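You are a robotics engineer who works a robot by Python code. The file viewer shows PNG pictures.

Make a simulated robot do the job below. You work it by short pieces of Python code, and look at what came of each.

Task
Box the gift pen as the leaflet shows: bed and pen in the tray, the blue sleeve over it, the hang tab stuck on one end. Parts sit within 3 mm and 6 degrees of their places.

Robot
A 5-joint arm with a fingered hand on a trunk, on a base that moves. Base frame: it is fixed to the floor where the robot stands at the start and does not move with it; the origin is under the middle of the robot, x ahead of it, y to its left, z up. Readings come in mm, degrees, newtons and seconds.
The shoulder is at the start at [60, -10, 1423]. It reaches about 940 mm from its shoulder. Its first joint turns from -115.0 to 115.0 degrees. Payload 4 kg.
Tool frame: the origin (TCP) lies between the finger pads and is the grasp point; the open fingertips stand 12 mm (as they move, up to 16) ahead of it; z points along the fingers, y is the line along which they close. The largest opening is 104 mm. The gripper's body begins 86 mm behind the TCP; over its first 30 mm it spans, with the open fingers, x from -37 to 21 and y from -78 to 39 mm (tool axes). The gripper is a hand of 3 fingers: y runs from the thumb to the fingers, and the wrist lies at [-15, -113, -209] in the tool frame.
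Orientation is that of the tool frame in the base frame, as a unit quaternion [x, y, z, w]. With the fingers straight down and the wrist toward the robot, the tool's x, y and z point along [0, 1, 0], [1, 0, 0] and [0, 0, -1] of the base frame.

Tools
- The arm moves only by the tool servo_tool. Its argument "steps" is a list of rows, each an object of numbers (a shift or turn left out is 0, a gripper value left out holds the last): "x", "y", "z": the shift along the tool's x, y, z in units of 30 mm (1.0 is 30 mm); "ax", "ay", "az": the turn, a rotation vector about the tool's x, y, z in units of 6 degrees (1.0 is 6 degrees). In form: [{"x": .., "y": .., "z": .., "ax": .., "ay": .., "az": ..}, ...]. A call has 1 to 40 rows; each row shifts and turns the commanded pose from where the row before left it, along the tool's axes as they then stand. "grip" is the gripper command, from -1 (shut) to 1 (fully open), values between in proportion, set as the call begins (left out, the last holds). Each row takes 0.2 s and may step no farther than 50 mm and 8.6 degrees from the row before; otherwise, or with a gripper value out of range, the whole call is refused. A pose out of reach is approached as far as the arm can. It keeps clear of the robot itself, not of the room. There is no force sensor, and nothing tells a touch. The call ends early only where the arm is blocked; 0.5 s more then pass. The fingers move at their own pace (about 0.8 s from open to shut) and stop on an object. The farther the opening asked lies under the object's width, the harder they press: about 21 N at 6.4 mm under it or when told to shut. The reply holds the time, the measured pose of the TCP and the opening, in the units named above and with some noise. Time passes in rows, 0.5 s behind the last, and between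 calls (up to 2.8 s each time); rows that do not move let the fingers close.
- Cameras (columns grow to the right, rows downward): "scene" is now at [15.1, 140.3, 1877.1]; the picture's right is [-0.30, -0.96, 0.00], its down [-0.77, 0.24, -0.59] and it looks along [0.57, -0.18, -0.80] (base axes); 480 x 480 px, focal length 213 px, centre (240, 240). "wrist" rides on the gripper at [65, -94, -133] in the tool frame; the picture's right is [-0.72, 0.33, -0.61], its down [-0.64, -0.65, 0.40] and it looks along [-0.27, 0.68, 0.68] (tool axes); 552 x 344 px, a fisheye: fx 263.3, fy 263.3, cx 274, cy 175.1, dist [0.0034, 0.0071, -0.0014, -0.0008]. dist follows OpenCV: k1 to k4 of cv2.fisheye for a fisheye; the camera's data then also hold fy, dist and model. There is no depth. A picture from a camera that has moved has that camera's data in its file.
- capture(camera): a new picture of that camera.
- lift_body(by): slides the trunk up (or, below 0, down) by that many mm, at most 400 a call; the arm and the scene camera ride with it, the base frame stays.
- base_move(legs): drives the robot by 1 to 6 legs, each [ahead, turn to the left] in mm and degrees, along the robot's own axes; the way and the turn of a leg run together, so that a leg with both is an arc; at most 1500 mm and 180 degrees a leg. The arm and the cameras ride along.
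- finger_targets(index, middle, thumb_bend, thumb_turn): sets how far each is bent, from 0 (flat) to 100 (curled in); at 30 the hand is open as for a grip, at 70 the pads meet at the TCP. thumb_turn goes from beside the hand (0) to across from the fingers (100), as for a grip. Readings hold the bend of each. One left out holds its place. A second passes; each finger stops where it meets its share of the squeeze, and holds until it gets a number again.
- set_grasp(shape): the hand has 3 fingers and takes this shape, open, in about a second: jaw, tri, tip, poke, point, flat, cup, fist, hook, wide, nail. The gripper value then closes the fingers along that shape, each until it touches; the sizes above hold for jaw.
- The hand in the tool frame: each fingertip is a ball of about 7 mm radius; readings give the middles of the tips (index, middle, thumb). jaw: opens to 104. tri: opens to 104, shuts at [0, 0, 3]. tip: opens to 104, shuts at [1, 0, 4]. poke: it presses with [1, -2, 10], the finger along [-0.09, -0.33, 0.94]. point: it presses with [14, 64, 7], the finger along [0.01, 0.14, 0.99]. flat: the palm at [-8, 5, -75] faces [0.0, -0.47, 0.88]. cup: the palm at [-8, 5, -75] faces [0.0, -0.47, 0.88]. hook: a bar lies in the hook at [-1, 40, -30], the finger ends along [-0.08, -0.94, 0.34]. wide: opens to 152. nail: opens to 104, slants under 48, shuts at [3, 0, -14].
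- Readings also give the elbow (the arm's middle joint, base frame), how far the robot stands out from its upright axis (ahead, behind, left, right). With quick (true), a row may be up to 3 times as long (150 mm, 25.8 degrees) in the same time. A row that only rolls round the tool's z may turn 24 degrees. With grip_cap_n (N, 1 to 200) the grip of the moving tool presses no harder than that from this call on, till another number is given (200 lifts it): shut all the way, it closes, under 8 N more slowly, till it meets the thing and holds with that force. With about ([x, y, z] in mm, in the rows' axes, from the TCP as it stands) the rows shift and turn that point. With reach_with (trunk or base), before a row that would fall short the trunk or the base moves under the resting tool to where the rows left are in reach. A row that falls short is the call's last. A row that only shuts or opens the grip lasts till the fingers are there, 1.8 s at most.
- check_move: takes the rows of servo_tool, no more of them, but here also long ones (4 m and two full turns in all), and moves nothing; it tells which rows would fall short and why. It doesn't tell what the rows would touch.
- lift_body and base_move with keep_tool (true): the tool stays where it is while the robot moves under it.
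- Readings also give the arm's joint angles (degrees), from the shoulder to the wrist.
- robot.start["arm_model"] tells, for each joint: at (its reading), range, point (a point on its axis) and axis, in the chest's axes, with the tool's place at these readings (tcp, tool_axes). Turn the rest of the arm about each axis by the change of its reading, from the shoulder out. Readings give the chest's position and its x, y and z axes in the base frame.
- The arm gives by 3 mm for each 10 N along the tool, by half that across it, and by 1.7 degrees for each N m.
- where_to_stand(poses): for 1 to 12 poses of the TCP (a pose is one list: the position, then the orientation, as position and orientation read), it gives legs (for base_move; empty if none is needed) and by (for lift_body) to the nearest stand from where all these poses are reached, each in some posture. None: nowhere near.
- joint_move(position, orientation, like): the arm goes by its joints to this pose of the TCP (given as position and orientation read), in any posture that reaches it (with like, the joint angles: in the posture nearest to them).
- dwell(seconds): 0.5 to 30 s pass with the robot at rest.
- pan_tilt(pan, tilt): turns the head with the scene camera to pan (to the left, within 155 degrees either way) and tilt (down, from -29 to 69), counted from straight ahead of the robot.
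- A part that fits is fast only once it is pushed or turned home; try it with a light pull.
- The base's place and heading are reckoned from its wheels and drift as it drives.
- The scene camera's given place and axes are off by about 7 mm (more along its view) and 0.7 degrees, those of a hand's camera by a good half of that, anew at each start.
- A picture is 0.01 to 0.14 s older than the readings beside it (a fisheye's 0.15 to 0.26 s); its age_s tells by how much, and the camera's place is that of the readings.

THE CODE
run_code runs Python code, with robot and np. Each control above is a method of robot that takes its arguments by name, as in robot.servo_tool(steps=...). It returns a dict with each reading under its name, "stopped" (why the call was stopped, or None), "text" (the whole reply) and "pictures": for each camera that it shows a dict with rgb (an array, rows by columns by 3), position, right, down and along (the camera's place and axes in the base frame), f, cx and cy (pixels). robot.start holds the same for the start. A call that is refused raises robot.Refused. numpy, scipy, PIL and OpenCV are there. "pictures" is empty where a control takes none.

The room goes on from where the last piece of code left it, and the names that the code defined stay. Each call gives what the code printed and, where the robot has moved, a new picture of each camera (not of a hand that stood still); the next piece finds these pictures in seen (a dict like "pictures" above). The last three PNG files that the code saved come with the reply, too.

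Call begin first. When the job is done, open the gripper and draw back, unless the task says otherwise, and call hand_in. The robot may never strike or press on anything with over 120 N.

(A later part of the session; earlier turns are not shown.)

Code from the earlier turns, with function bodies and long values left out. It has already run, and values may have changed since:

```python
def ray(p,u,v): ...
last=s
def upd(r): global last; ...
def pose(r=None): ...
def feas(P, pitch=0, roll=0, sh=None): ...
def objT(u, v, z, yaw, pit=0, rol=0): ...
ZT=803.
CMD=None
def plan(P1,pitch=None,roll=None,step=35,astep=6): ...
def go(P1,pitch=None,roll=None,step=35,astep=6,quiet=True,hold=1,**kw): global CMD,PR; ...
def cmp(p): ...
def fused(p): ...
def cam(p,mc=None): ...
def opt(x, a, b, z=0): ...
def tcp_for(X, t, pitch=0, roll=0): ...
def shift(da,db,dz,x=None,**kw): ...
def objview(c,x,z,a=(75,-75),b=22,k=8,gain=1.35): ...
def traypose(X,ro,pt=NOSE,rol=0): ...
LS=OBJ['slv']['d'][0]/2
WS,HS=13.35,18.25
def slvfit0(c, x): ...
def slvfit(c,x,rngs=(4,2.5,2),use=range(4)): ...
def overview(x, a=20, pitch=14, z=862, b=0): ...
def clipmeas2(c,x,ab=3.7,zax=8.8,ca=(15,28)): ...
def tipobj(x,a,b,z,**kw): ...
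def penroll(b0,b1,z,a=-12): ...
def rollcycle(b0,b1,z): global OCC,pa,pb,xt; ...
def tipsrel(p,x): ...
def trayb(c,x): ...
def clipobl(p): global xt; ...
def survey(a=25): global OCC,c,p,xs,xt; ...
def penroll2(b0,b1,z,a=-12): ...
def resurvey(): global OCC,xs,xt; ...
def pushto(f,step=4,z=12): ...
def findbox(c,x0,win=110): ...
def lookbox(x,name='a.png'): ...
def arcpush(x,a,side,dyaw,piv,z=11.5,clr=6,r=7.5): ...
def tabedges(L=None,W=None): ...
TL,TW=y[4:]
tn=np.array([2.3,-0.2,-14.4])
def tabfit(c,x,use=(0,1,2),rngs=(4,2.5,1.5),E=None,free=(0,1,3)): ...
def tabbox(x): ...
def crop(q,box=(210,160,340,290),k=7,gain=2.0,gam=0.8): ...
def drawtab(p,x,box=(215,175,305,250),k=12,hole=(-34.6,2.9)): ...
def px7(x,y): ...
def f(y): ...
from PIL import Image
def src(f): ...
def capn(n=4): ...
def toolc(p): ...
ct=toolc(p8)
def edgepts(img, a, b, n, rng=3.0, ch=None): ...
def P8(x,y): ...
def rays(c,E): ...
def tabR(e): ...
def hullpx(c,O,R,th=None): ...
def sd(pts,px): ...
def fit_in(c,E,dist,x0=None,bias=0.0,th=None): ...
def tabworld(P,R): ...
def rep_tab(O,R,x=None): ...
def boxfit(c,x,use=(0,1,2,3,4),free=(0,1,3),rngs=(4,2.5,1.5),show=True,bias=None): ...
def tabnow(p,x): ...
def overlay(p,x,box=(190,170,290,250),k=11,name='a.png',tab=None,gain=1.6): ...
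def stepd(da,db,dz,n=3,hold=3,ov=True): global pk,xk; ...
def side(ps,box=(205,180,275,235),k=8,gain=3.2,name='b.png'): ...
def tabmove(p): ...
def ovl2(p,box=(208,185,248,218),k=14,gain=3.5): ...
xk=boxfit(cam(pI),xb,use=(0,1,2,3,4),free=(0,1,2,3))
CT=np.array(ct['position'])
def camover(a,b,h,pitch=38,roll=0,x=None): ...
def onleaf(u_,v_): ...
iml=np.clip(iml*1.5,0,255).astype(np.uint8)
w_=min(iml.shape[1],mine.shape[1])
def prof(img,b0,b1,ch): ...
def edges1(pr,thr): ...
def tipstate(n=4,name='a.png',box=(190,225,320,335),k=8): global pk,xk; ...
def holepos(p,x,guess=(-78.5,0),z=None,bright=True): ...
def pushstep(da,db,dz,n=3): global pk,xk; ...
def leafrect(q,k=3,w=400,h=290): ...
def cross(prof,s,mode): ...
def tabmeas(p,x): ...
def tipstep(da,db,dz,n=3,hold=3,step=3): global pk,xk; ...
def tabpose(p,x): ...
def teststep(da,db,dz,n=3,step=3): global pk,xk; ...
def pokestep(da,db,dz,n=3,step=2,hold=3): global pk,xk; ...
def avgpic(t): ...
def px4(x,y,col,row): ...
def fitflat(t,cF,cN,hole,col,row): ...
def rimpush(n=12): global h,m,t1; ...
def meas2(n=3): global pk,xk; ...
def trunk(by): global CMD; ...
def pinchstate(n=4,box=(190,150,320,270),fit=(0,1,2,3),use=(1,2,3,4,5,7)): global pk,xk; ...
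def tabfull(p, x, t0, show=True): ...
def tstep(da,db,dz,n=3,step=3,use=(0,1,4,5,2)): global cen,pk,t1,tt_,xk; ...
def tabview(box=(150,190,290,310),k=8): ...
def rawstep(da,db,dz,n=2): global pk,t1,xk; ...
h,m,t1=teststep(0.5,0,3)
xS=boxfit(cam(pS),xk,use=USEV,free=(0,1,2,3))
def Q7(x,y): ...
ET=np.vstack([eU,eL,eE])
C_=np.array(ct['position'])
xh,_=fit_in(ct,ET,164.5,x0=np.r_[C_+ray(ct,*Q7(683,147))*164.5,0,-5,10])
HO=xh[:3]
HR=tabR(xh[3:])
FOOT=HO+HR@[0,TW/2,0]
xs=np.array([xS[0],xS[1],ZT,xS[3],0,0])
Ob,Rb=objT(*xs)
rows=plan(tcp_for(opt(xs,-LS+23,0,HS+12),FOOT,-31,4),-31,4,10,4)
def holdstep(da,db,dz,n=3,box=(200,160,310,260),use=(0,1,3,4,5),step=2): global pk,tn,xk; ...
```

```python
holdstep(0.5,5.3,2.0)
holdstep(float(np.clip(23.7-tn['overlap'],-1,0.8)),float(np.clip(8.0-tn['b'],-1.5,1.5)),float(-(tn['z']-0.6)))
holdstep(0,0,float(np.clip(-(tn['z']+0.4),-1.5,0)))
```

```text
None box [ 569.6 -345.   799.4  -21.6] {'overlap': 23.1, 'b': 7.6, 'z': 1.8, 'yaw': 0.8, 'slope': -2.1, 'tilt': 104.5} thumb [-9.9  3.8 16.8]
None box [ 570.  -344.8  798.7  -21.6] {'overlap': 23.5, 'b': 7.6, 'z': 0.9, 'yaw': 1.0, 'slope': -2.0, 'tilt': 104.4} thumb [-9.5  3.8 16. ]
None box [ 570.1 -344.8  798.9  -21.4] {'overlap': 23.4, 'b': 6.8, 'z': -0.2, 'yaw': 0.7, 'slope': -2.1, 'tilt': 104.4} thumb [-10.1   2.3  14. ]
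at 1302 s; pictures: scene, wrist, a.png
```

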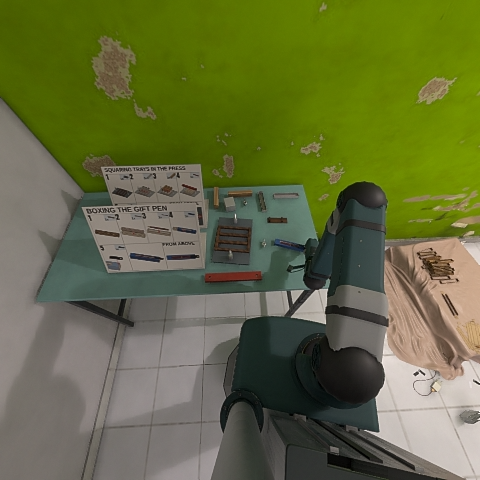

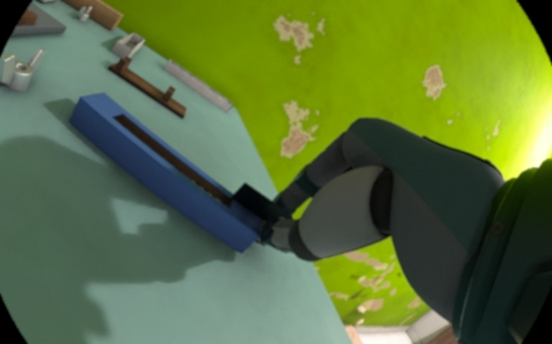

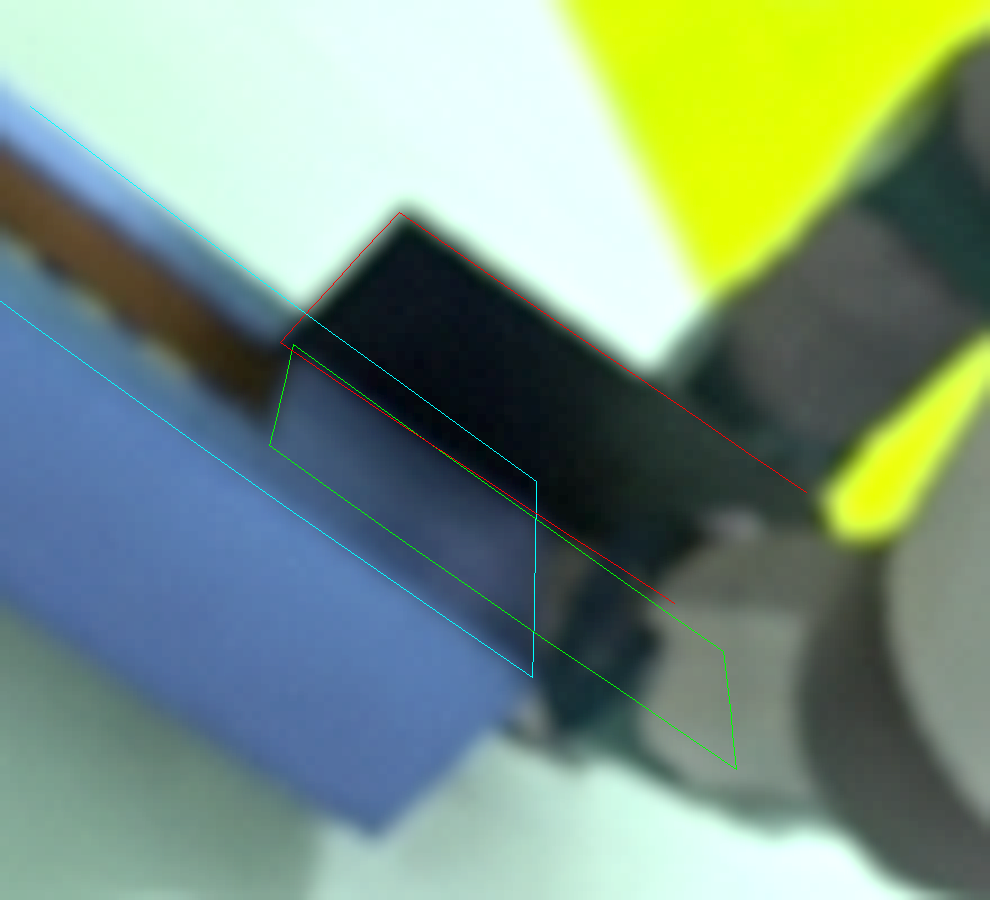

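```python
holdstep(0.2,2.2,0.3)
seq=[pk]
r=go(CMD[0],PR[0],PR[1],hold=2,grip=-0.9,grip_cap_n=2); seq.append(capn(1)); print(r['finger_gap'],r['fingertips'])
for j in range(2):
    r=upd(robot.dwell(seconds=0.5)); print(r['finger_gap'],r['fingertips']); seq.append(capn(2))
side(seq,box=(205,170,300,255),k=6,gain=2.2,name='b.png')
```

```text
None box [ 570.1 -344.9  799.1  -21.5] {'overlap': 23.1, 'b': 10.0, 'z': 0.3, 'yaw': 0.8, 'slope': -2.0, 'tilt': 104.5} thumb [-10.6   5.5  13.7]
5.3 [[1.1, 9.8, 4.7], [-8.8, -2.8, -47.2], [0.0, -10.7, 2.6]]
5.3 [[1.1, 9.8, 4.7], [-8.8, -2.8, -47.2], [0.0, -10.7, 2.6]]
5.3 [[1.1, 9.8, 4.7], [-8.8, -2.8, -47.2], [0.0, -10.7, 2.6]]
at 1307 s; pictures: scene, wrist, a.png, b.png
```

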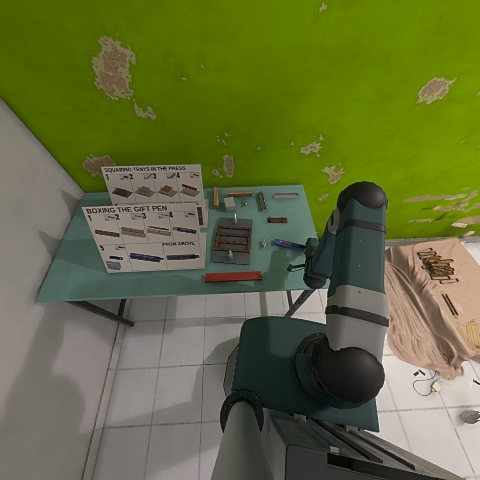

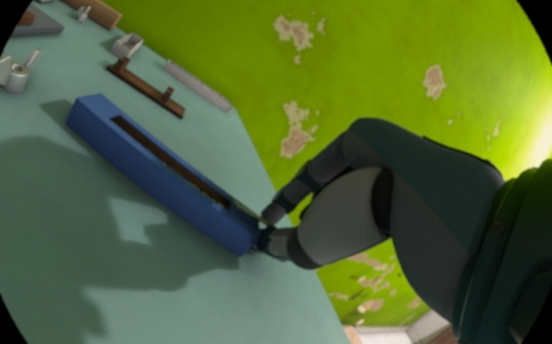

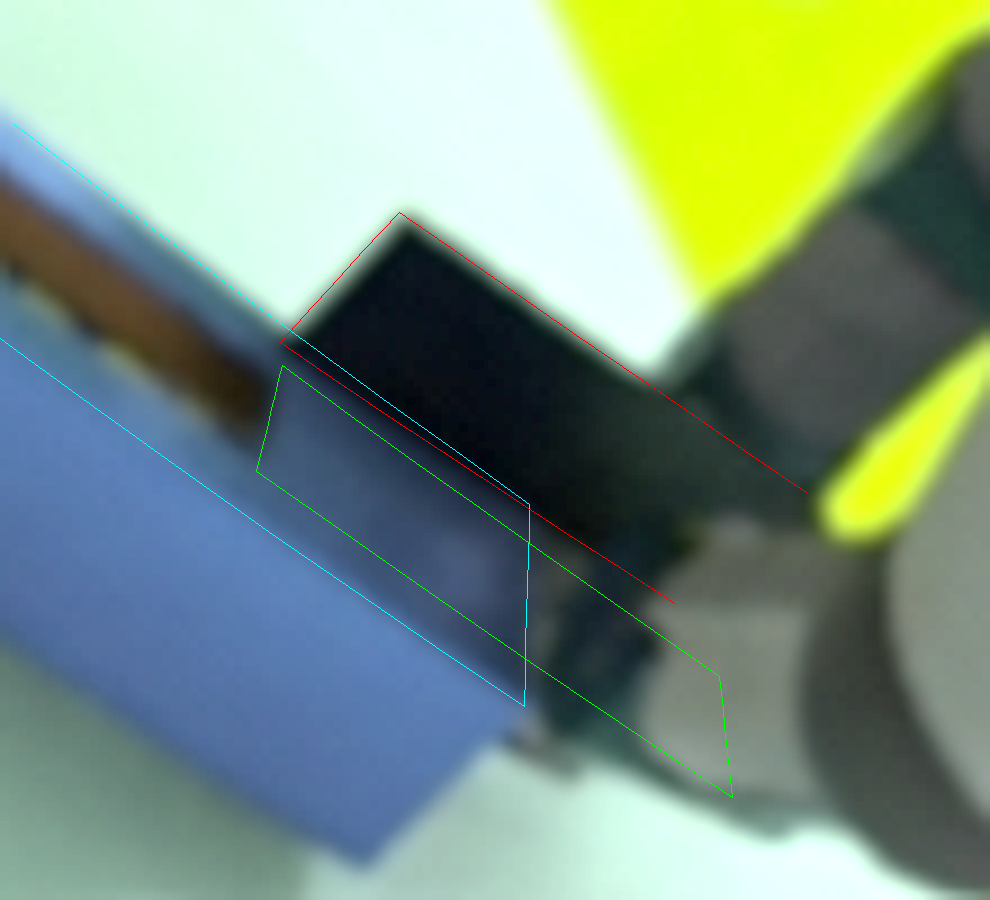

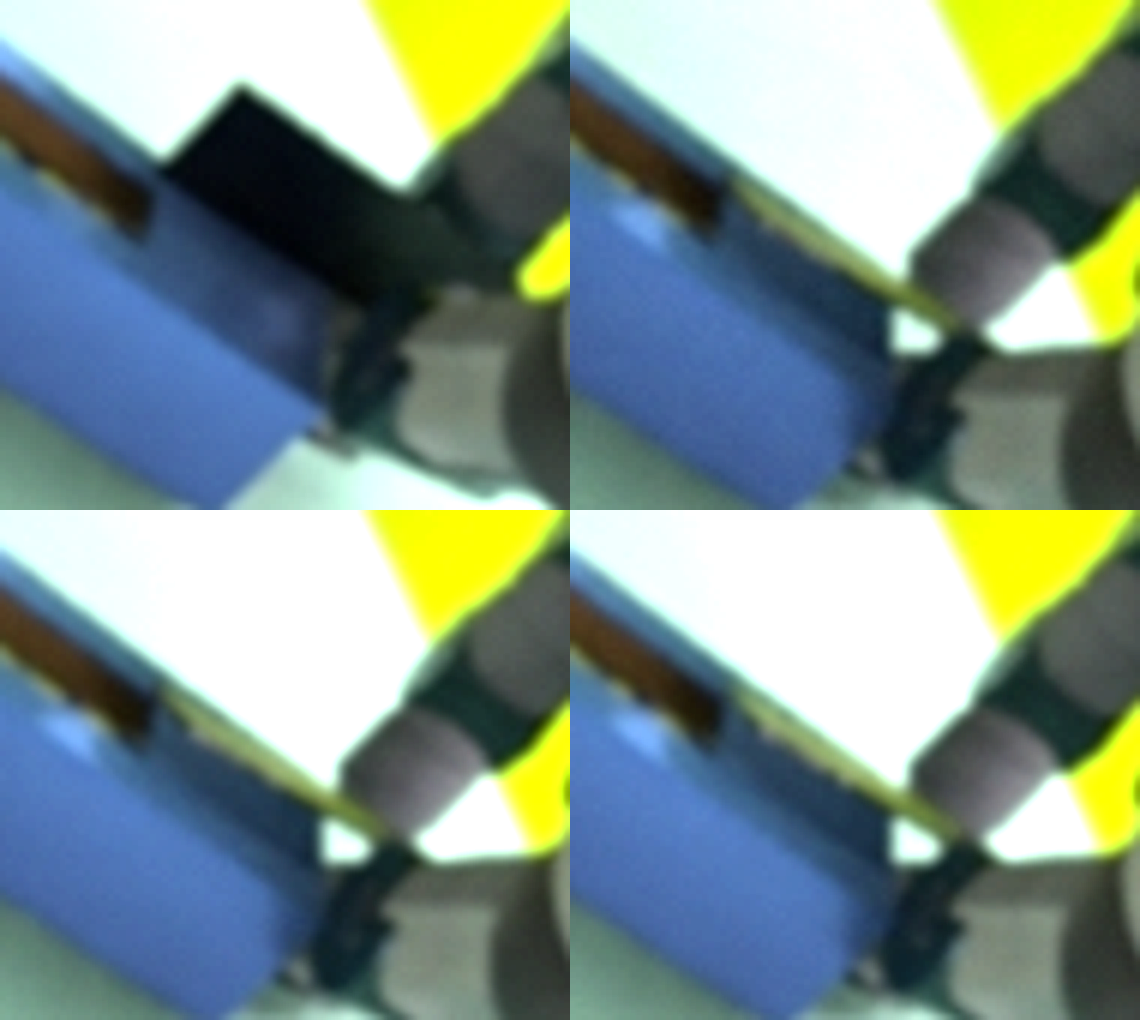

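```python
seq=[]
for g in (-0.8,-0.7):
    r=go(CMD[0],PR[0],PR[1],hold=2,grip=g,grip_cap_n=2); seq.append(capn(1))
    r=upd(robot.dwell(seconds=0.5)); print(r['finger_gap'],r['fingertips']); seq.append(capn(2))
side(seq,box=(205,180,300,265),k=6,gain=2.2,name='b.png')
```

```text
9.1 [[-0.3, 12.1, 3.1], [-8.8, -2.8, -47.2], [0.1, -13.1, 2.5]]
16.3 [[1.7, 15.7, 4.7], [-8.8, -2.8, -47.2], [0.0, -14.7, 2.5]]
at 1310 s; pictures: scene, wrist, b.png
```

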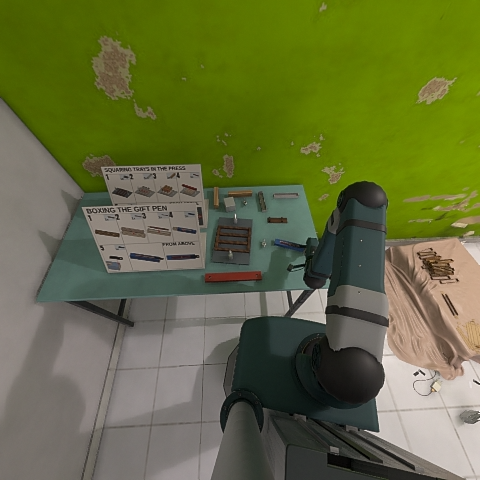

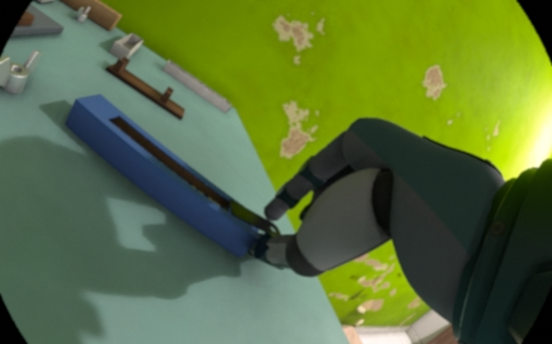

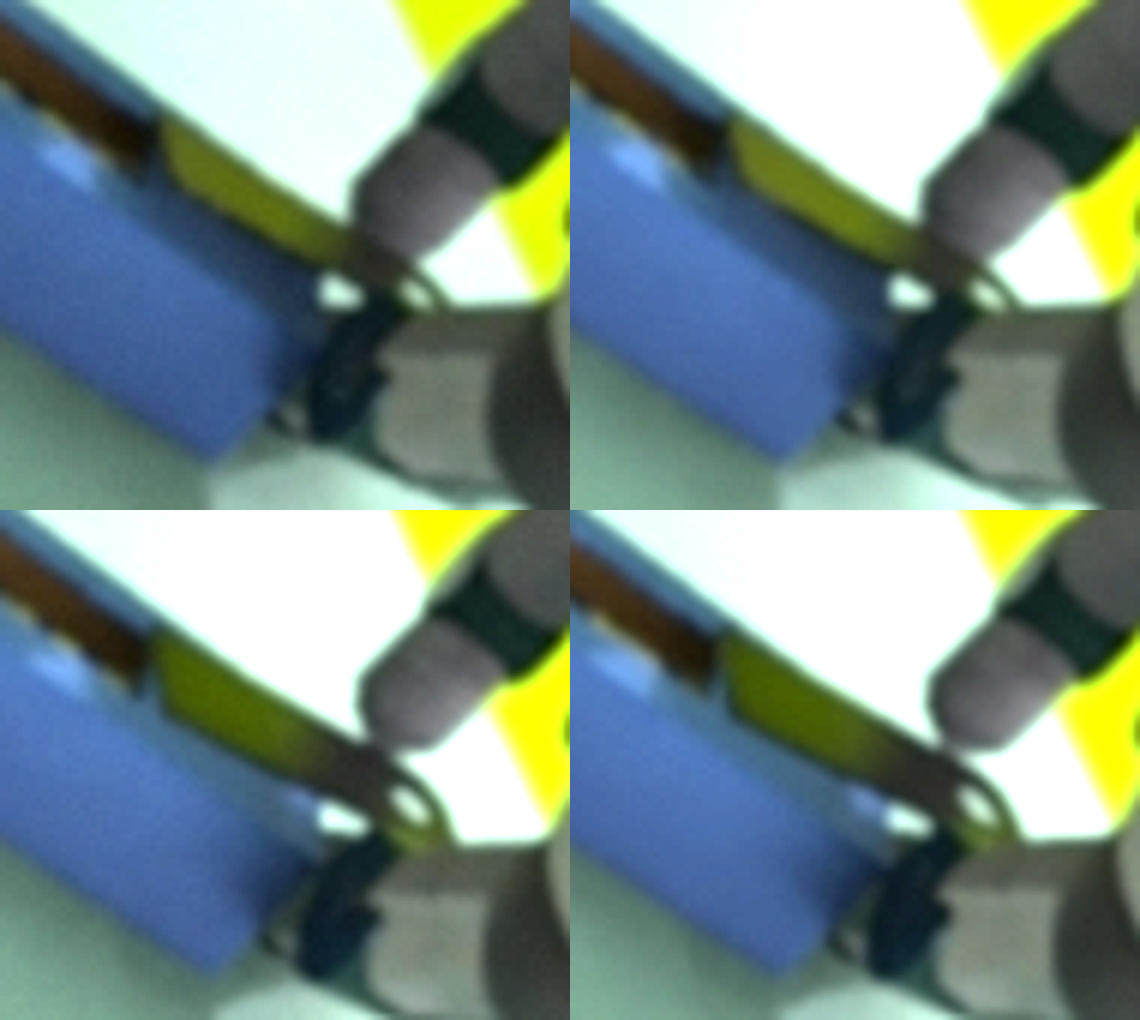

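```python
pk=capn(5); xk=boxfit(cam(pk),xk,use=(0,1,4,5),free=(0,1,3)); c_=cam(pk)
overlay(pk,xk,box=(215,185,295,255),k=13,gain=2.2,tab=False)
def onbox(c_,x,px,z):
    O_,R_=objT(*x); d_=R_.T@ray(c_,*px); C0=R_.T@(np.array(c_['position'])-O_); X_=C0+d_*(z-C0[2])/d_[2]; return np.array([X_[0]+LS,-X_[1]]).round(1)
for nm,(x_,y_) in dict(far=(725,628),near=(733,712),hole=(977,805)).items():
    px_=(205+(x_-570)/6-0.5,180+(y_-510)/6-0.5); print(nm,[onbox(c_,xk,px_,HS+z_) for z_ in (0.8,2,3.5)])
Pf,Rf=fused(pk); Ob,Rb=objT(*xk); print([(Rb.T@(Pf+Rf@np.array(last['fingertips'][i])-Ob)*[1,-1,1]+[LS,0,0]).round(1) for i in (0,2)])
```

```text
box [ 569.2  -345.26  799.06  -21.38    0.      0.  ] {0: (124, -0.06), 1: (108, 0.01), 3: (3, 0.03), 4: (13, -0.01), 5: (58, -0.05), 6: (2, -0.82), 7: (39, -0.81)}
far [array([23.4,  8.1]), array([24. ,  5.5]), array([24.6,  2.3])]
near [array([20.4, -6.6]), array([21. , -8.9]), array([ 21.8, -11.8])]
hole [array([-11.6,   8.7]), array([-10.4,   6.1]), array([-9. ,  2.9])]
[array([-9.3, 24.8, 24.2]), array([-10. ,  -2.4,  10.3])]
at 1310 s; pictures: a.png
```

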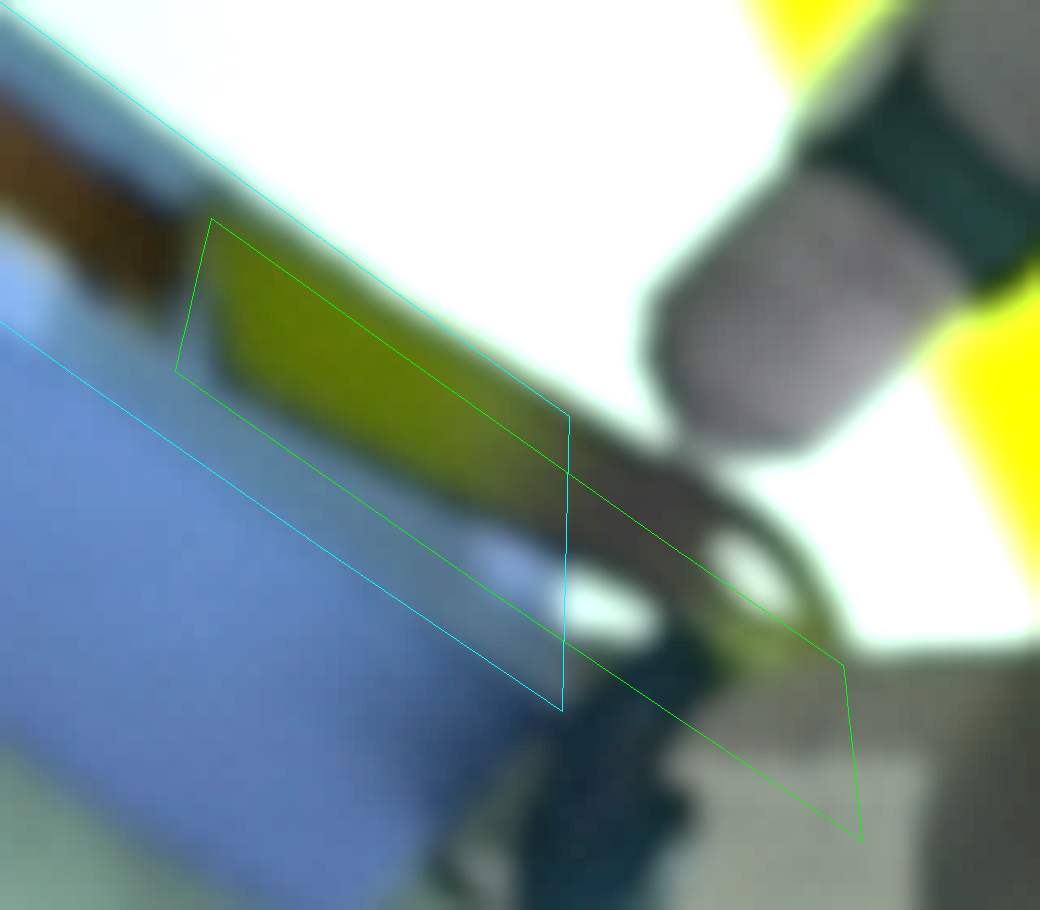

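```python
r=go(CMD[0],PR[0],PR[1],hold=3,grip=-0.6,grip_cap_n=8); print(r['fingertips'])
r=shift(-6,1.0,0.5,x=xs,step=2,hold=0); r=shift(-16,3,1,x=xs,step=4,hold=0); r=shift(-6,0,28,x=xs,step=8,hold=0)
r=go(CMD[0],PR[0],PR[1],hold=1,grip=0.15,grip_cap_n=20)
r=go(tcp_for(opt(xs,-LS-35,25,HS+45),np.array([0,-38,3.]),3,0),3,0,step=12,astep=4,hold=2)
TI=np.array(last['fingertips'][2],float); print(TI)
r=go(tcp_for(opt(xs,-LS-14,31,HS+14),TI,3,0),3,0,step=8,hold=1)
tt_=np.array([11.6,8.7,13.]); tstep(0,0,-3,use=(0,1,4,5,3)); tabview(box=(170,230,300,335))
```

```text
[[0.2, 16.9, 4.0], [-8.8, -2.8, -47.2], [-0.2, -18.6, 3.0]]
[  0.3 -37.    2.8]
None box [ 568.5 -344.7  798.9  -21. ] tip a,b,zc [-11.7  30.4   9.7] tab [12.04  8.66 12.95] {'cen_in': 2.19, 'cen_b': 5.39}
at 1322 s; pictures: scene, wrist, a.png
```

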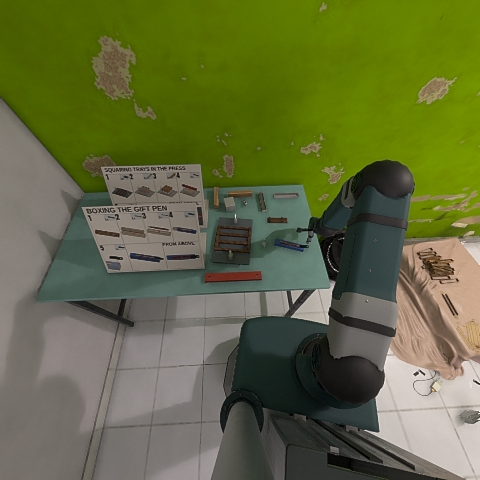

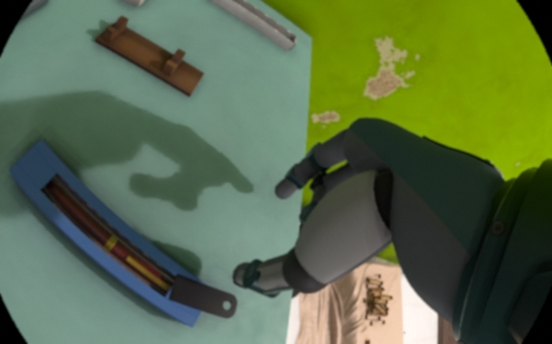

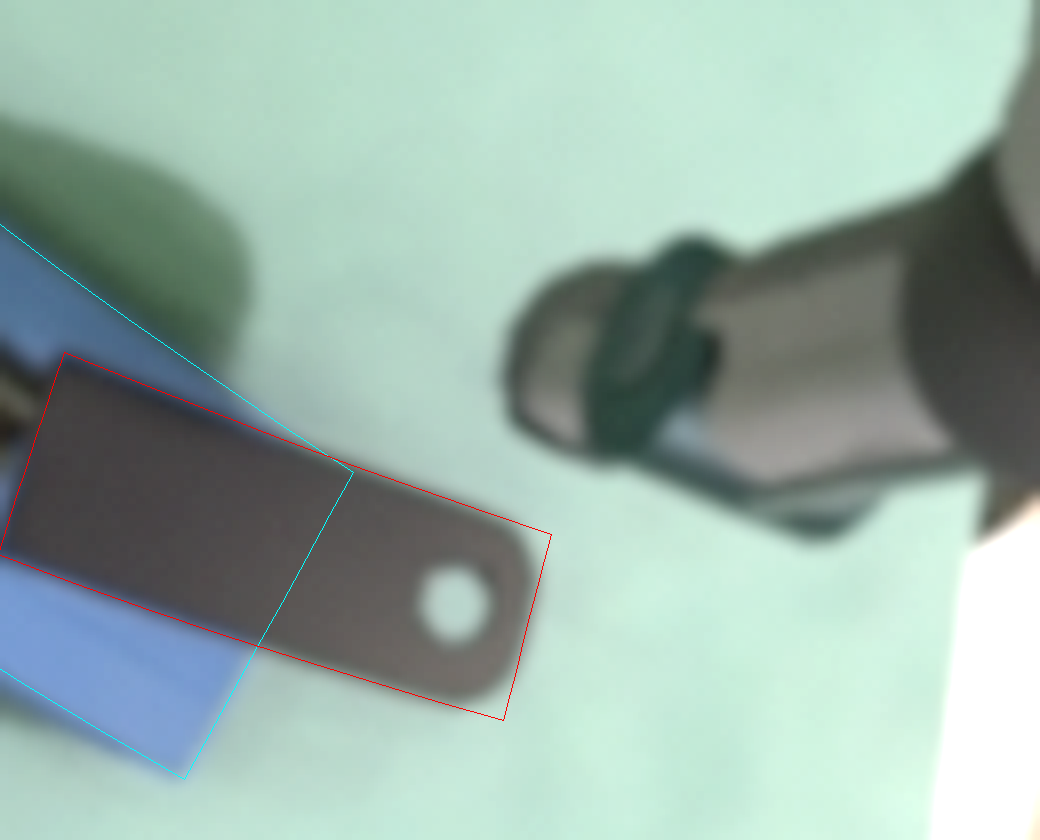

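```python
xs=np.array([xk[0],xk[1],ZT,xk[3],0,0]); UF=(0,1,4,5,3)
tstep(0.8,-1.5,-7.5,use=UF); tstep(float(np.clip(-10.6-t1[0],-1,1)),-2,float(np.clip(1.5-t1[2],-2,1)),use=UF)
for i in range(16):
    tstep(0,-1.0 if tt_[2]>3 else -0.5,0,use=UF)
    if tt_[2]<0.8 or cen['cen_in']<0.9: break
tabview(box=(170,230,300,335))
```

```text
None box [ 568.5 -344.7  799.1  -21. ] tip a,b,zc [-11.1  28.5   1.5] tab [12.1   8.55 12.86] {'cen_in': 2.13, 'cen_b': 5.3}
None box [ 569.1 -344.8  797.6  -20.8] tip a,b,zc [-10.9  26.7   2.7] tab [12.06  8.64 13.11] {'cen_in': 2.16, 'cen_b': 5.33}
None box [ 568.7 -344.3  798.7  -20.8] tip a,b,zc [-11.3  27.2   1.6] tab [12.03  8.6  13.03] {'cen_in': 2.19, 'cen_b': 5.31}
None box [ 568.4 -344.3  799.   -20.9] tip a,b,zc [-11.7  25.4   2.5] tab [12.04  8.64 13.02] {'cen_in': 2.18, 'cen_b': 5.35}
None box [ 568.9 -344.9  798.9  -20.8] tip a,b,zc [-10.9  24.1   2.6] tab [12.16  7.59 11.26] {'cen_in': 2.16, 'cen_b': 4.74}
None box [ 568.5 -344.3  799.2  -20.9] tip a,b,zc [-11.2  23.3   2.5] tab [12.28  6.74  9.76] {'cen_in': 2.11, 'cen_b': 4.27}
None box [ 567.9 -344.5  798.4  -21. ] tip a,b,zc [-11.4  22.5   2.4] tab [12.48  5.94  8.37] {'cen_in': 1.96, 'cen_b': 3.81}
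None box [ 568.8 -344.8  799.3  -21. ] tip a,b,zc [-11.7  21.6   2.3] tab [12.69  5.05  6.98] {'cen_in': 1.8, 'cen_b': 3.28}
None box [ 568.7 -344.5  799.2  -21. ] tip a,b,zc [-10.9  20.5   2.2] tab [12.81  3.87  5.03] {'cen_in': 1.73, 'cen_b': 2.59}
None box [ 568.  -344.2  799.1  -21. ] tip a,b,zc [-11.1  19.7   2.1] tab [12.87  2.94  3.43] {'cen_in': 1.7, 'cen_b': 2.07}
None box [ 568.4 -344.4  798.4  -21. ] tip a,b,zc [-11.3  18.8   2.1] tab [12.96  1.74  1.44] {'cen_in': 1.64, 'cen_b': 1.37}
None box [ 568.4 -344.4  798.3  -21. ] tip a,b,zc [-11.3  18.8   2.1] tab [12.96  1.75  1.43] {'cen_in': 1.64, 'cen_b': 1.38}
None box [ 568.7 -345.   799.2  -21.1] tip a,b,zc [-11.5  17.9   2. ] tab [13.04  0.59 -0.66] {'cen_in': 1.56, 'cen_b': 0.76}
at 1334 s; pictures: scene, wrist, a.png
```

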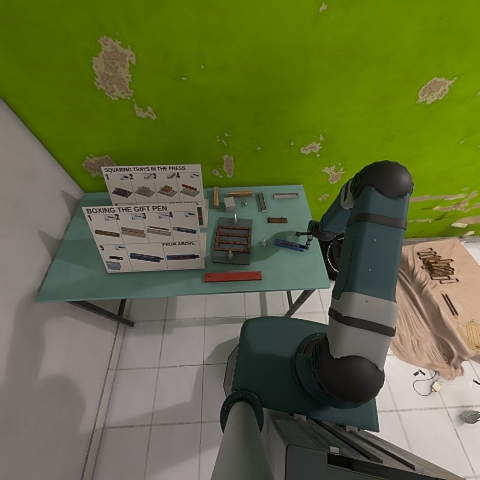

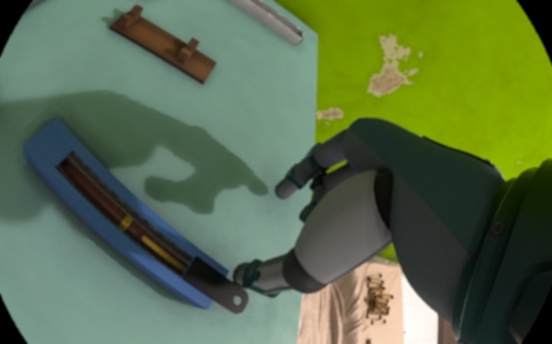

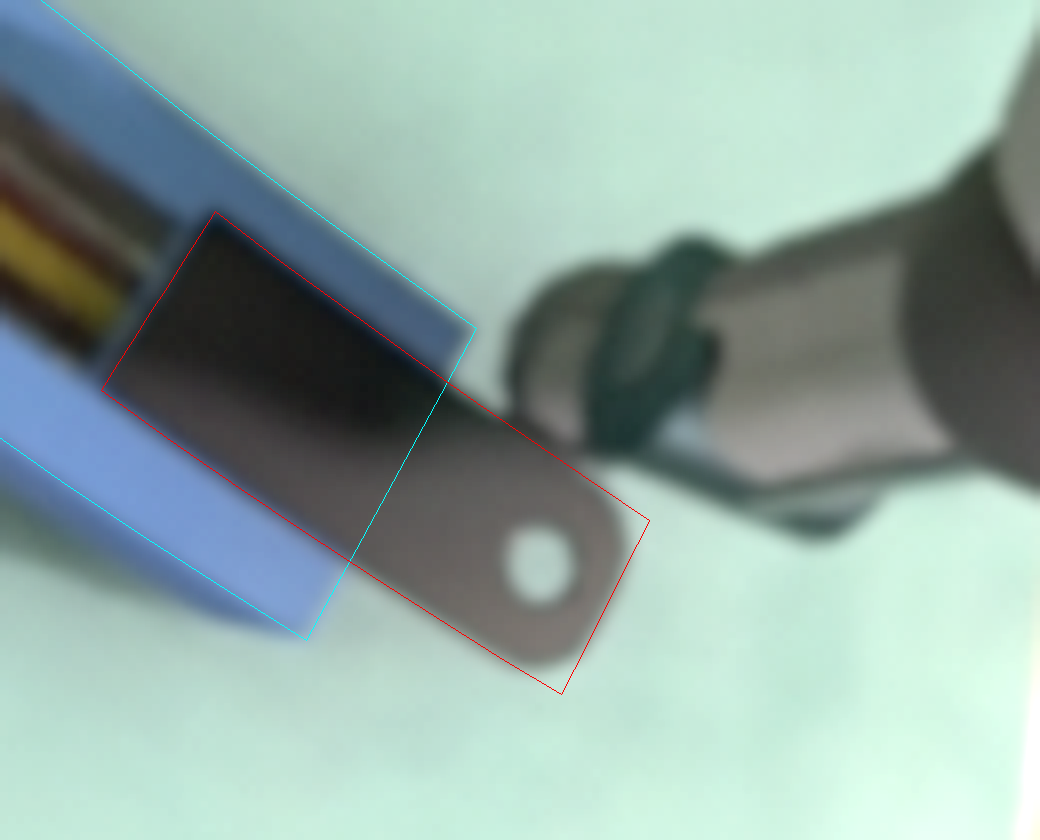

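```python
xs=np.array([xk[0],xk[1],ZT,xk[3],0,0])
r=shift(0,5,0,x=xs,step=2,hold=0); r=shift(0,0,16,x=xs,step=6,hold=0,grip_cap_n=200)
r=shift(24,-23,0,x=xs,step=8,hold=0)
r=shift(1,1,-3,x=xs,step=3,hold=3); m,t1=meas2()
r=shift(float(np.clip(13.3-(t1[0]+LS),-2,2)),float(np.clip(1.0-t1[1],-2,2)),float(np.clip(5.0-(t1[2]-7-HS),-4,0)),x=xs,step=2,hold=3); m,t1=meas2()
for i in range(6):
    trunk(-2.0); m,t1=meas2()
    if pose()[0][2]-CMD[0][2]>4.3: break
r=upd(robot.dwell(seconds=4)); print(r['chest position'])
overlay(pk,xk,gain=1.5,box=(190,225,320,335),k=8,tab=False)
```

```text
!! off by [ 1.61  3.33 -3.43]
box [ 568.7 -344.1  798.9  -21.1] tip 11.9 1.1 zb 8.17 read-cmd z -2.1 [  0.3 -37.    2.8] {'b_in': 0.53, 'b_out': 0.38, 'overhang': 19.53, 'end': -0.38}
box [ 568.4 -344.2  799.   -21.1] tip 12.7 0.9 zb 5.11 read-cmd z -2.3 [  0.3 -37.    2.8] {'b_in': 0.43, 'b_out': 0.38, 'overhang': 19.63, 'end': -0.36}
trunk 0.0 None box [ 568.1 -344.3  798.8  -21.1] tip 12.9 1.0 zb 3.09 read-cmd z -3.2 [  0.1 -38.3   2.8] {'b_in': 0.22, 'b_out': 0.24, 'overhang': 19.62, 'end': -0.38}
trunk -4.1 None box [ 568.6 -344.5  799.1  -21.2] tip 13.5 1.3 zb 2.7 read-cmd z 0.3 [  0.1 -38.3   2.8] {'b_in': -0.09, 'b_out': 0.04, 'overhang': 19.06, 'end': -0.43}
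trunk 0.0 None box [ 567.9 -344.8  799.1  -21.2] tip 13.8 0.9 zb 2.34 read-cmd z 0.6 [  0.2 -38.4   2.4] {'b_in': 0.0, 'b_out': 0.08, 'overhang': 19.2, 'end': -0.36}
trunk -3.6 None box [ 568.3 -344.8  798.8  -21.1] tip 13.6 1.0 zb 2.28 read-cmd z 2.4 [  0.2 -38.4   2.4] {'b_in': 0.09, 'b_out': 0.12, 'overhang': 19.24, 'end': -0.36}
trunk 0.0 None box [ 568.6 -344.8  798.7  -21.1] tip 13.9 0.8 zb 2.47 read-cmd z 4.2 [  0.2 -38.4   2.4] {'b_in': 0.08, 'b_out': 0.13, 'overhang': 19.15, 'end': -0.35}
trunk 0.0 None box [ 569.4 -344.5  799.   -21.1] tip 13.4 0.7 zb 2.11 read-cmd z 6.8 [  0.2 -38.4   2.4] {'b_in': 0.05, 'b_out': 0.15, 'overhang': 19.06, 'end': -0.39}
[148.8, -208.5, 1204.5]
at 1351 s; pictures: scene, wrist, a.png
```

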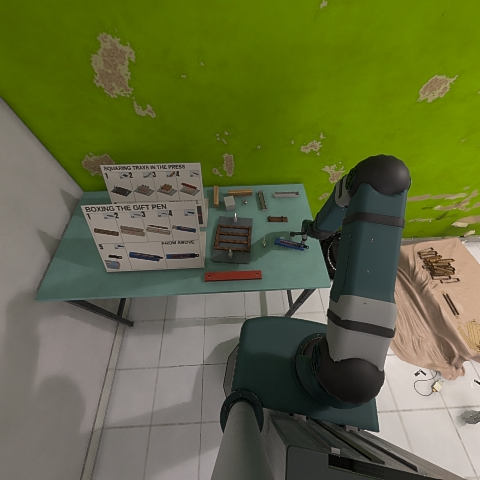

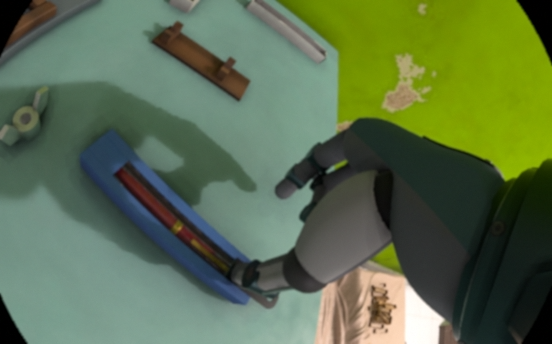

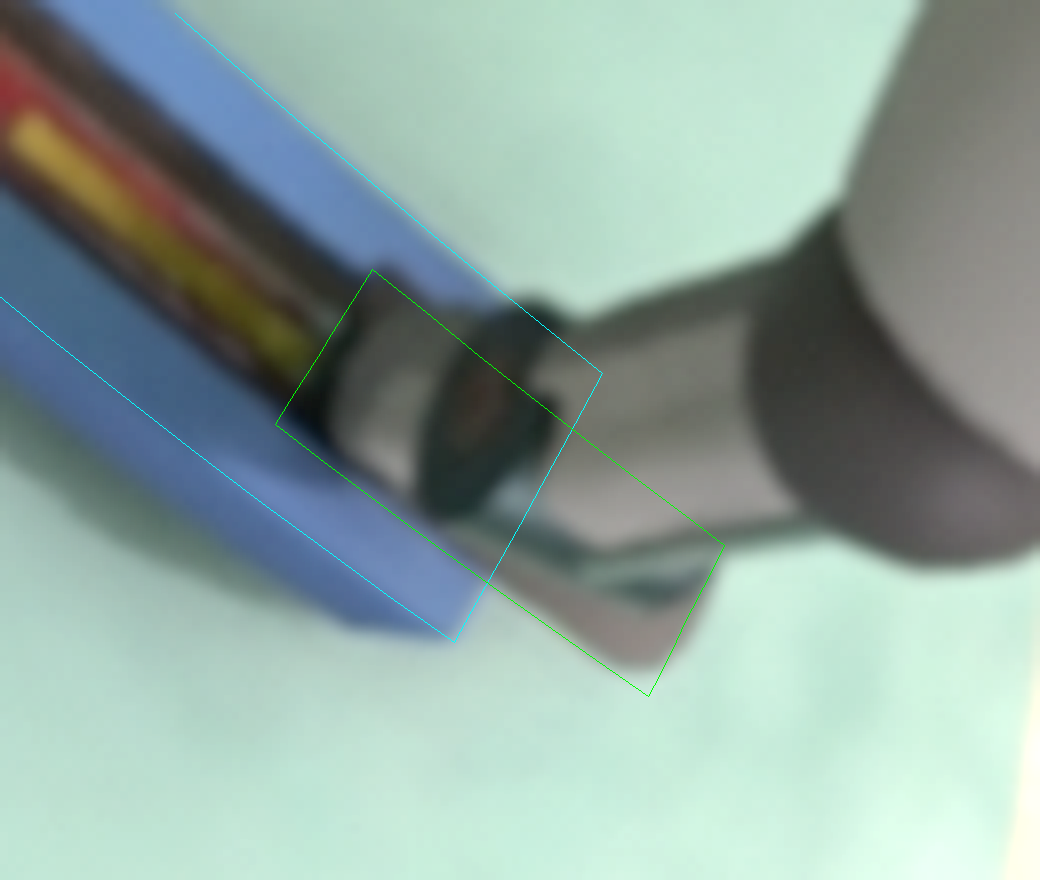

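```python
for by in (4,3,3,3):
    trunk(by); m,t1=meas2()
trunk(8)
r=shift(-24,22,3,x=xs,step=8,hold=0,grip_cap_n=20)
tt_=np.array([12.7,0.5,0.]); tstep(0,0,-8,use=UF)
tstep(float(np.clip(-11-t1[0],-2,2)),float(np.clip(20.5-t1[1],-3,3)),float(np.clip(1.8-t1[2],-12,0)),use=UF)
y0=xk[3]; b0=tt_[1]
for i in range(12):
    tstep(0,-0.6,0,use=UF)
    if tt_[1]<b0-0.6 or abs(xk[3]-y0)>1.2: break
tabview(box=(170,230,300,335))
```

```text
trunk 0.0 None box [ 568.4 -344.5  798.8  -21.1] tip 12.9 0.3 zb 2.4 read-cmd z 2.4 [  1.2 -36.9   3. ] {'b_in': 0.27, 'b_out': 0.4, 'overhang': 18.44, 'end': -0.4}
trunk 1.8 None box [ 568.9 -344.2  800.   -21.1] tip 12.6 0.1 zb 2.3 read-cmd z 0.0 [  2.4 -36.8   2.7] {'b_in': 0.41, 'b_out': 0.43, 'overhang': 18.44, 'end': -0.36}
trunk 5.0 None box [ 568.7 -344.3  798.9  -21.1] tip 12.9 0.7 zb 2.77 read-cmd z -1.9 [ -0.5 -37.7   3.3] {'b_in': 0.32, 'b_out': 0.53, 'overhang': 18.23, 'end': -0.42}
trunk 0.0 None box [ 568.4 -343.8  799.2  -21. ] tip 12.9 0.7 zb 5.87 read-cmd z -2.2 [ -0.5 -37.7   3.3] {'b_in': 0.59, 'b_out': 0.42, 'overhang': 18.41, 'end': -0.36}
trunk 10.5 None None box [ 569.8 -344.4  800.   -21. ] tip a,b,zc [-9.5 22.1 15.1] tab [11.84  0.64 -0.69] {'cen_in': 2.76, 'cen_b': 0.82}
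None box [ 568.9 -344.4  798.7  -21. ] tip a,b,zc [-11.2  20.3   3.3] tab [11.91  0.68 -0.69] {'cen_in': 2.69, 'cen_b': 0.86}
None box [ 569.5 -344.4  799.7  -21.1] tip a,b,zc [-11.4  19.3   3.3] tab [11.88  0.73 -0.62] {'cen_in': 2.72, 'cen_b': 0.89}
None box [ 569.3 -344.3  799.6  -21.1] tip a,b,zc [-11.4  19.4   3.3] tab [11.84  0.79 -0.56] {'cen_in': 2.76, 'cen_b': 0.93}
None box [ 568.7 -344.3  799.2  -21.1] tip a,b,zc [-11.4  18.5   3.1] tab [11.8   0.77 -0.57] {'cen_in': 2.8, 'cen_b': 0.92}
None box [ 568.7 -344.3  799.2  -21.1] tip a,b,zc [-11.4  18.5   3.2] tab [11.83  0.77 -0.59] {'cen_in': 2.77, 'cen_b': 0.92}
None box [ 569.2 -344.5  799.8  -21.3] tip a,b,zc [-10.6  17.8   3.2] tab [11.87  0.71 -0.63] {'cen_in': 2.73, 'cen_b': 0.87}
None box [ 568.7 -343.8  798.8  -21.5] tip a,b,zc [-10.7  17.4   4. ] tab [11.91  0.73 -0.6 ] {'cen_in': 2.69, 'cen_b': 0.88}
None box [ 568.7 -343.9  798.9  -21.6] tip a,b,zc [-10.6  17.4   3.9] tab [11.85  0.78 -0.56] {'cen_in': 2.75, 'cen_b': 0.92}
None box [ 568.  -344.3  799.9  -21.9] tip a,b,zc [-11.3  18.    2.8] tab [11.85  0.71 -0.67] {'cen_in': 2.75, 'cen_b': 0.88}
None box [ 568.1 -344.2  799.2  -22. ] tip a,b,zc [-11.3  18.    3.5] tab [11.94  0.78 -0.52] {'cen_in': 2.66, 'cen_b': 0.91}
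None box [ 568.1 -343.9  799.6  -22. ] tip a,b,zc [-11.4  17.3   4.2] tab [11.81  0.76 -0.61] {'cen_in': 2.79, 'cen_b': 0.92}
None box [ 567.6 -343.9  799.1  -22.5] tip a,b,zc [-10.9  17.4   4.1] tab [11.78  0.74 -0.64] {'cen_in': 2.82, 'cen_b': 0.9}
at 1372 s; pictures: scene, wrist, a.png
```

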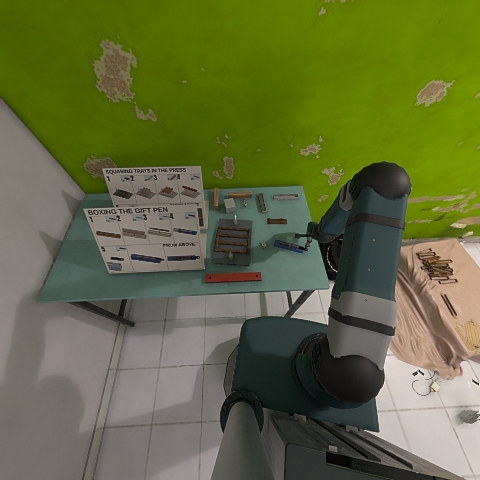

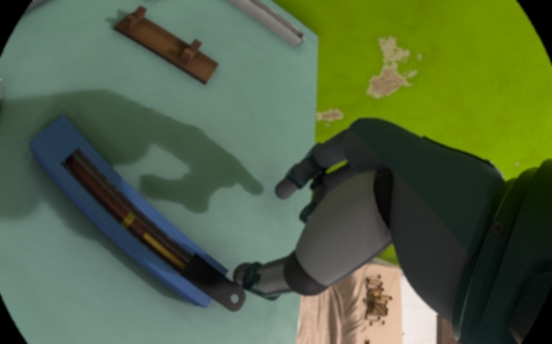

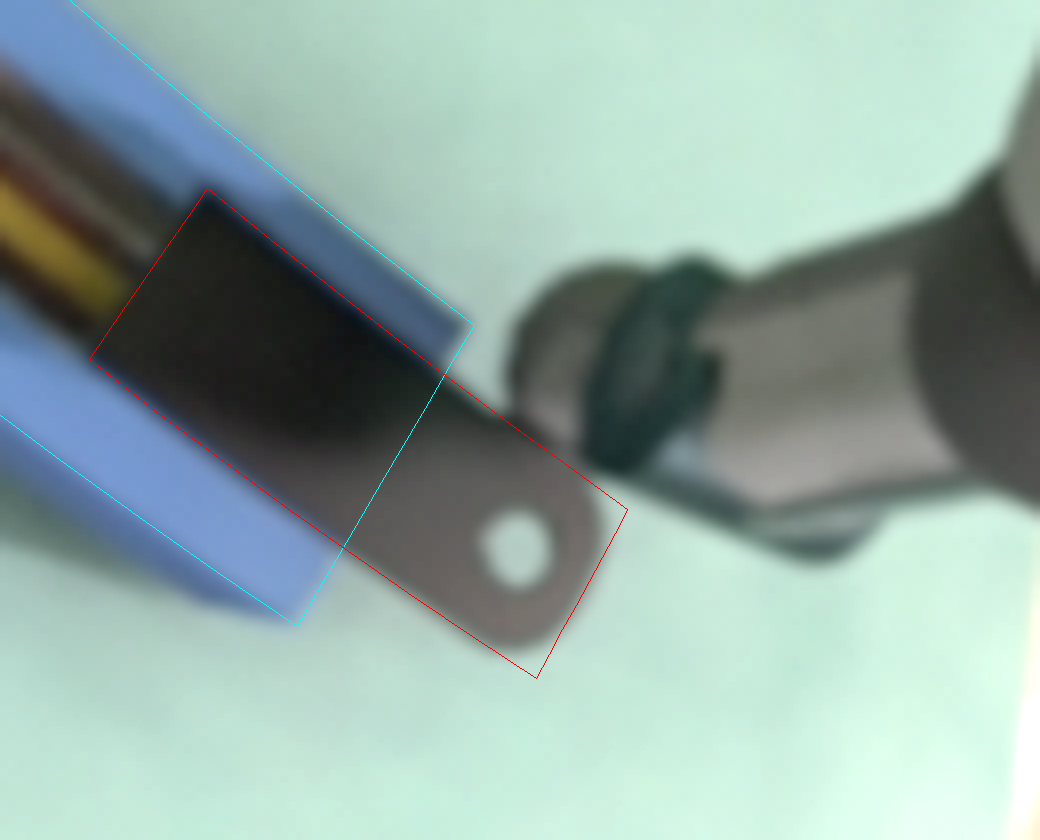

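```python
r=shift(0,6,0,x=xs,step=2,hold=0); r=shift(-5,3,30,x=xs,step=8,hold=0)
xs=np.array([xk[0],xk[1],ZT,xk[3],0,0])
r=shift(-15,0,25,x=xs,step=12,hold=0)
r=go(CMD[0],PR[0],PR[1],hold=2,grip=-0.9)
r=camover(-LS+5,0,200)
pK=capn(8); cK=cam(pK); xK=boxfit(cK,xs,use=(1,7,2,3,4),free=(0,1,2,3))
print(holepos(pK,xK,guess=(-LS-12,0)),tabfull(pK,xK,[12,0.5,0]))
r=camover(0,0,200)
pL=capn(8); cL=cam(pL); xL=boxfit(cL,xs,use=(1,7,2,3,4),free=(0,1,2,3))
print(holepos(pL,xL,guess=(-LS-12,0)))
mine=objview(cK,xK,HS+0.8,a=(LS+8,LS+8-170),b=24,k=7,gain=1.6); mine2=objview(cL,xL,HS+0.4,a=(LS+8,LS+8-170),b=24,k=7,gain=1.6)
Image.fromarray(np.vstack([iml[:,:w_],mine[:,:w_],mine2[:,:w_]])).save('a.png')
for nm,img in (('mine',mine),('mine2',mine2)):
    print(nm,'rim',edges1(prof(img,9,12,(-1,0,1))+prof(img,-12,-9,(-1,0,1)),1.0))
    print(nm,'mid',edges1(prof(img,-1.5,1.5,(.33,.33,.33)),1.0))
```

```text
tcp [ 508.04 -461.2    37.07]
box [ 567.6  -344.51  799.41  -22.45    0.      0.  ] {1: (106, -0.6), 2: (4, -0.09), 3: (4, 0.14), 4: (20, 0.07), 5: (43, 0.44), 6: (2, -1.34), 7: (106, -0.36)}
(11.72, 1.01, 2.7) (array([11.73,  1.01, -0.27]), {'cen_in': 2.87, 'cen_b': 1.08})
tcp [ 539.98 -407.74   37.07]
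box [ 567.74 -344.32  803.    -21.      0.      0.  ] {1: (96, -0.04), 5: (47, -1.05), 7: (98, -0.01)}
(10.56, 3.24, 5.17)
cam in obj [-60.09  -0.92 198.65]
cam in obj [  1.9   -1.48 194.78]
mine rim [(0.85, 5.0), (134.69, -5.7)]
mine mid [(-7.02, -2.9), (23.99, -3.9), (70.76, 2.9), (75.4, -3.3), (84.14, 3.5), (111.45, -3.8), (144.11, 2.1), (148.98, -3.0), (152.71, 4.4), (156.16, 1.0)]
mine2 rim [(109.16, -4.2), (133.29, -1.0), (155.02, -1.4)]
mine2 mid [(0.55, -4.6), (3.77, 1.0), (46.74, 2.4), (49.31, 3.5), (51.32, -6.3), (60.02, 3.9), (82.53, -1.3), (86.77, -2.7), (118.58, 8.3), (124.1, -8.4), (126.64, 2.5), (135.84, 2.2), (141.0, 4.2), (146.57, -6.0)]
at 1382 s; pictures: scene, wrist, a.png
```

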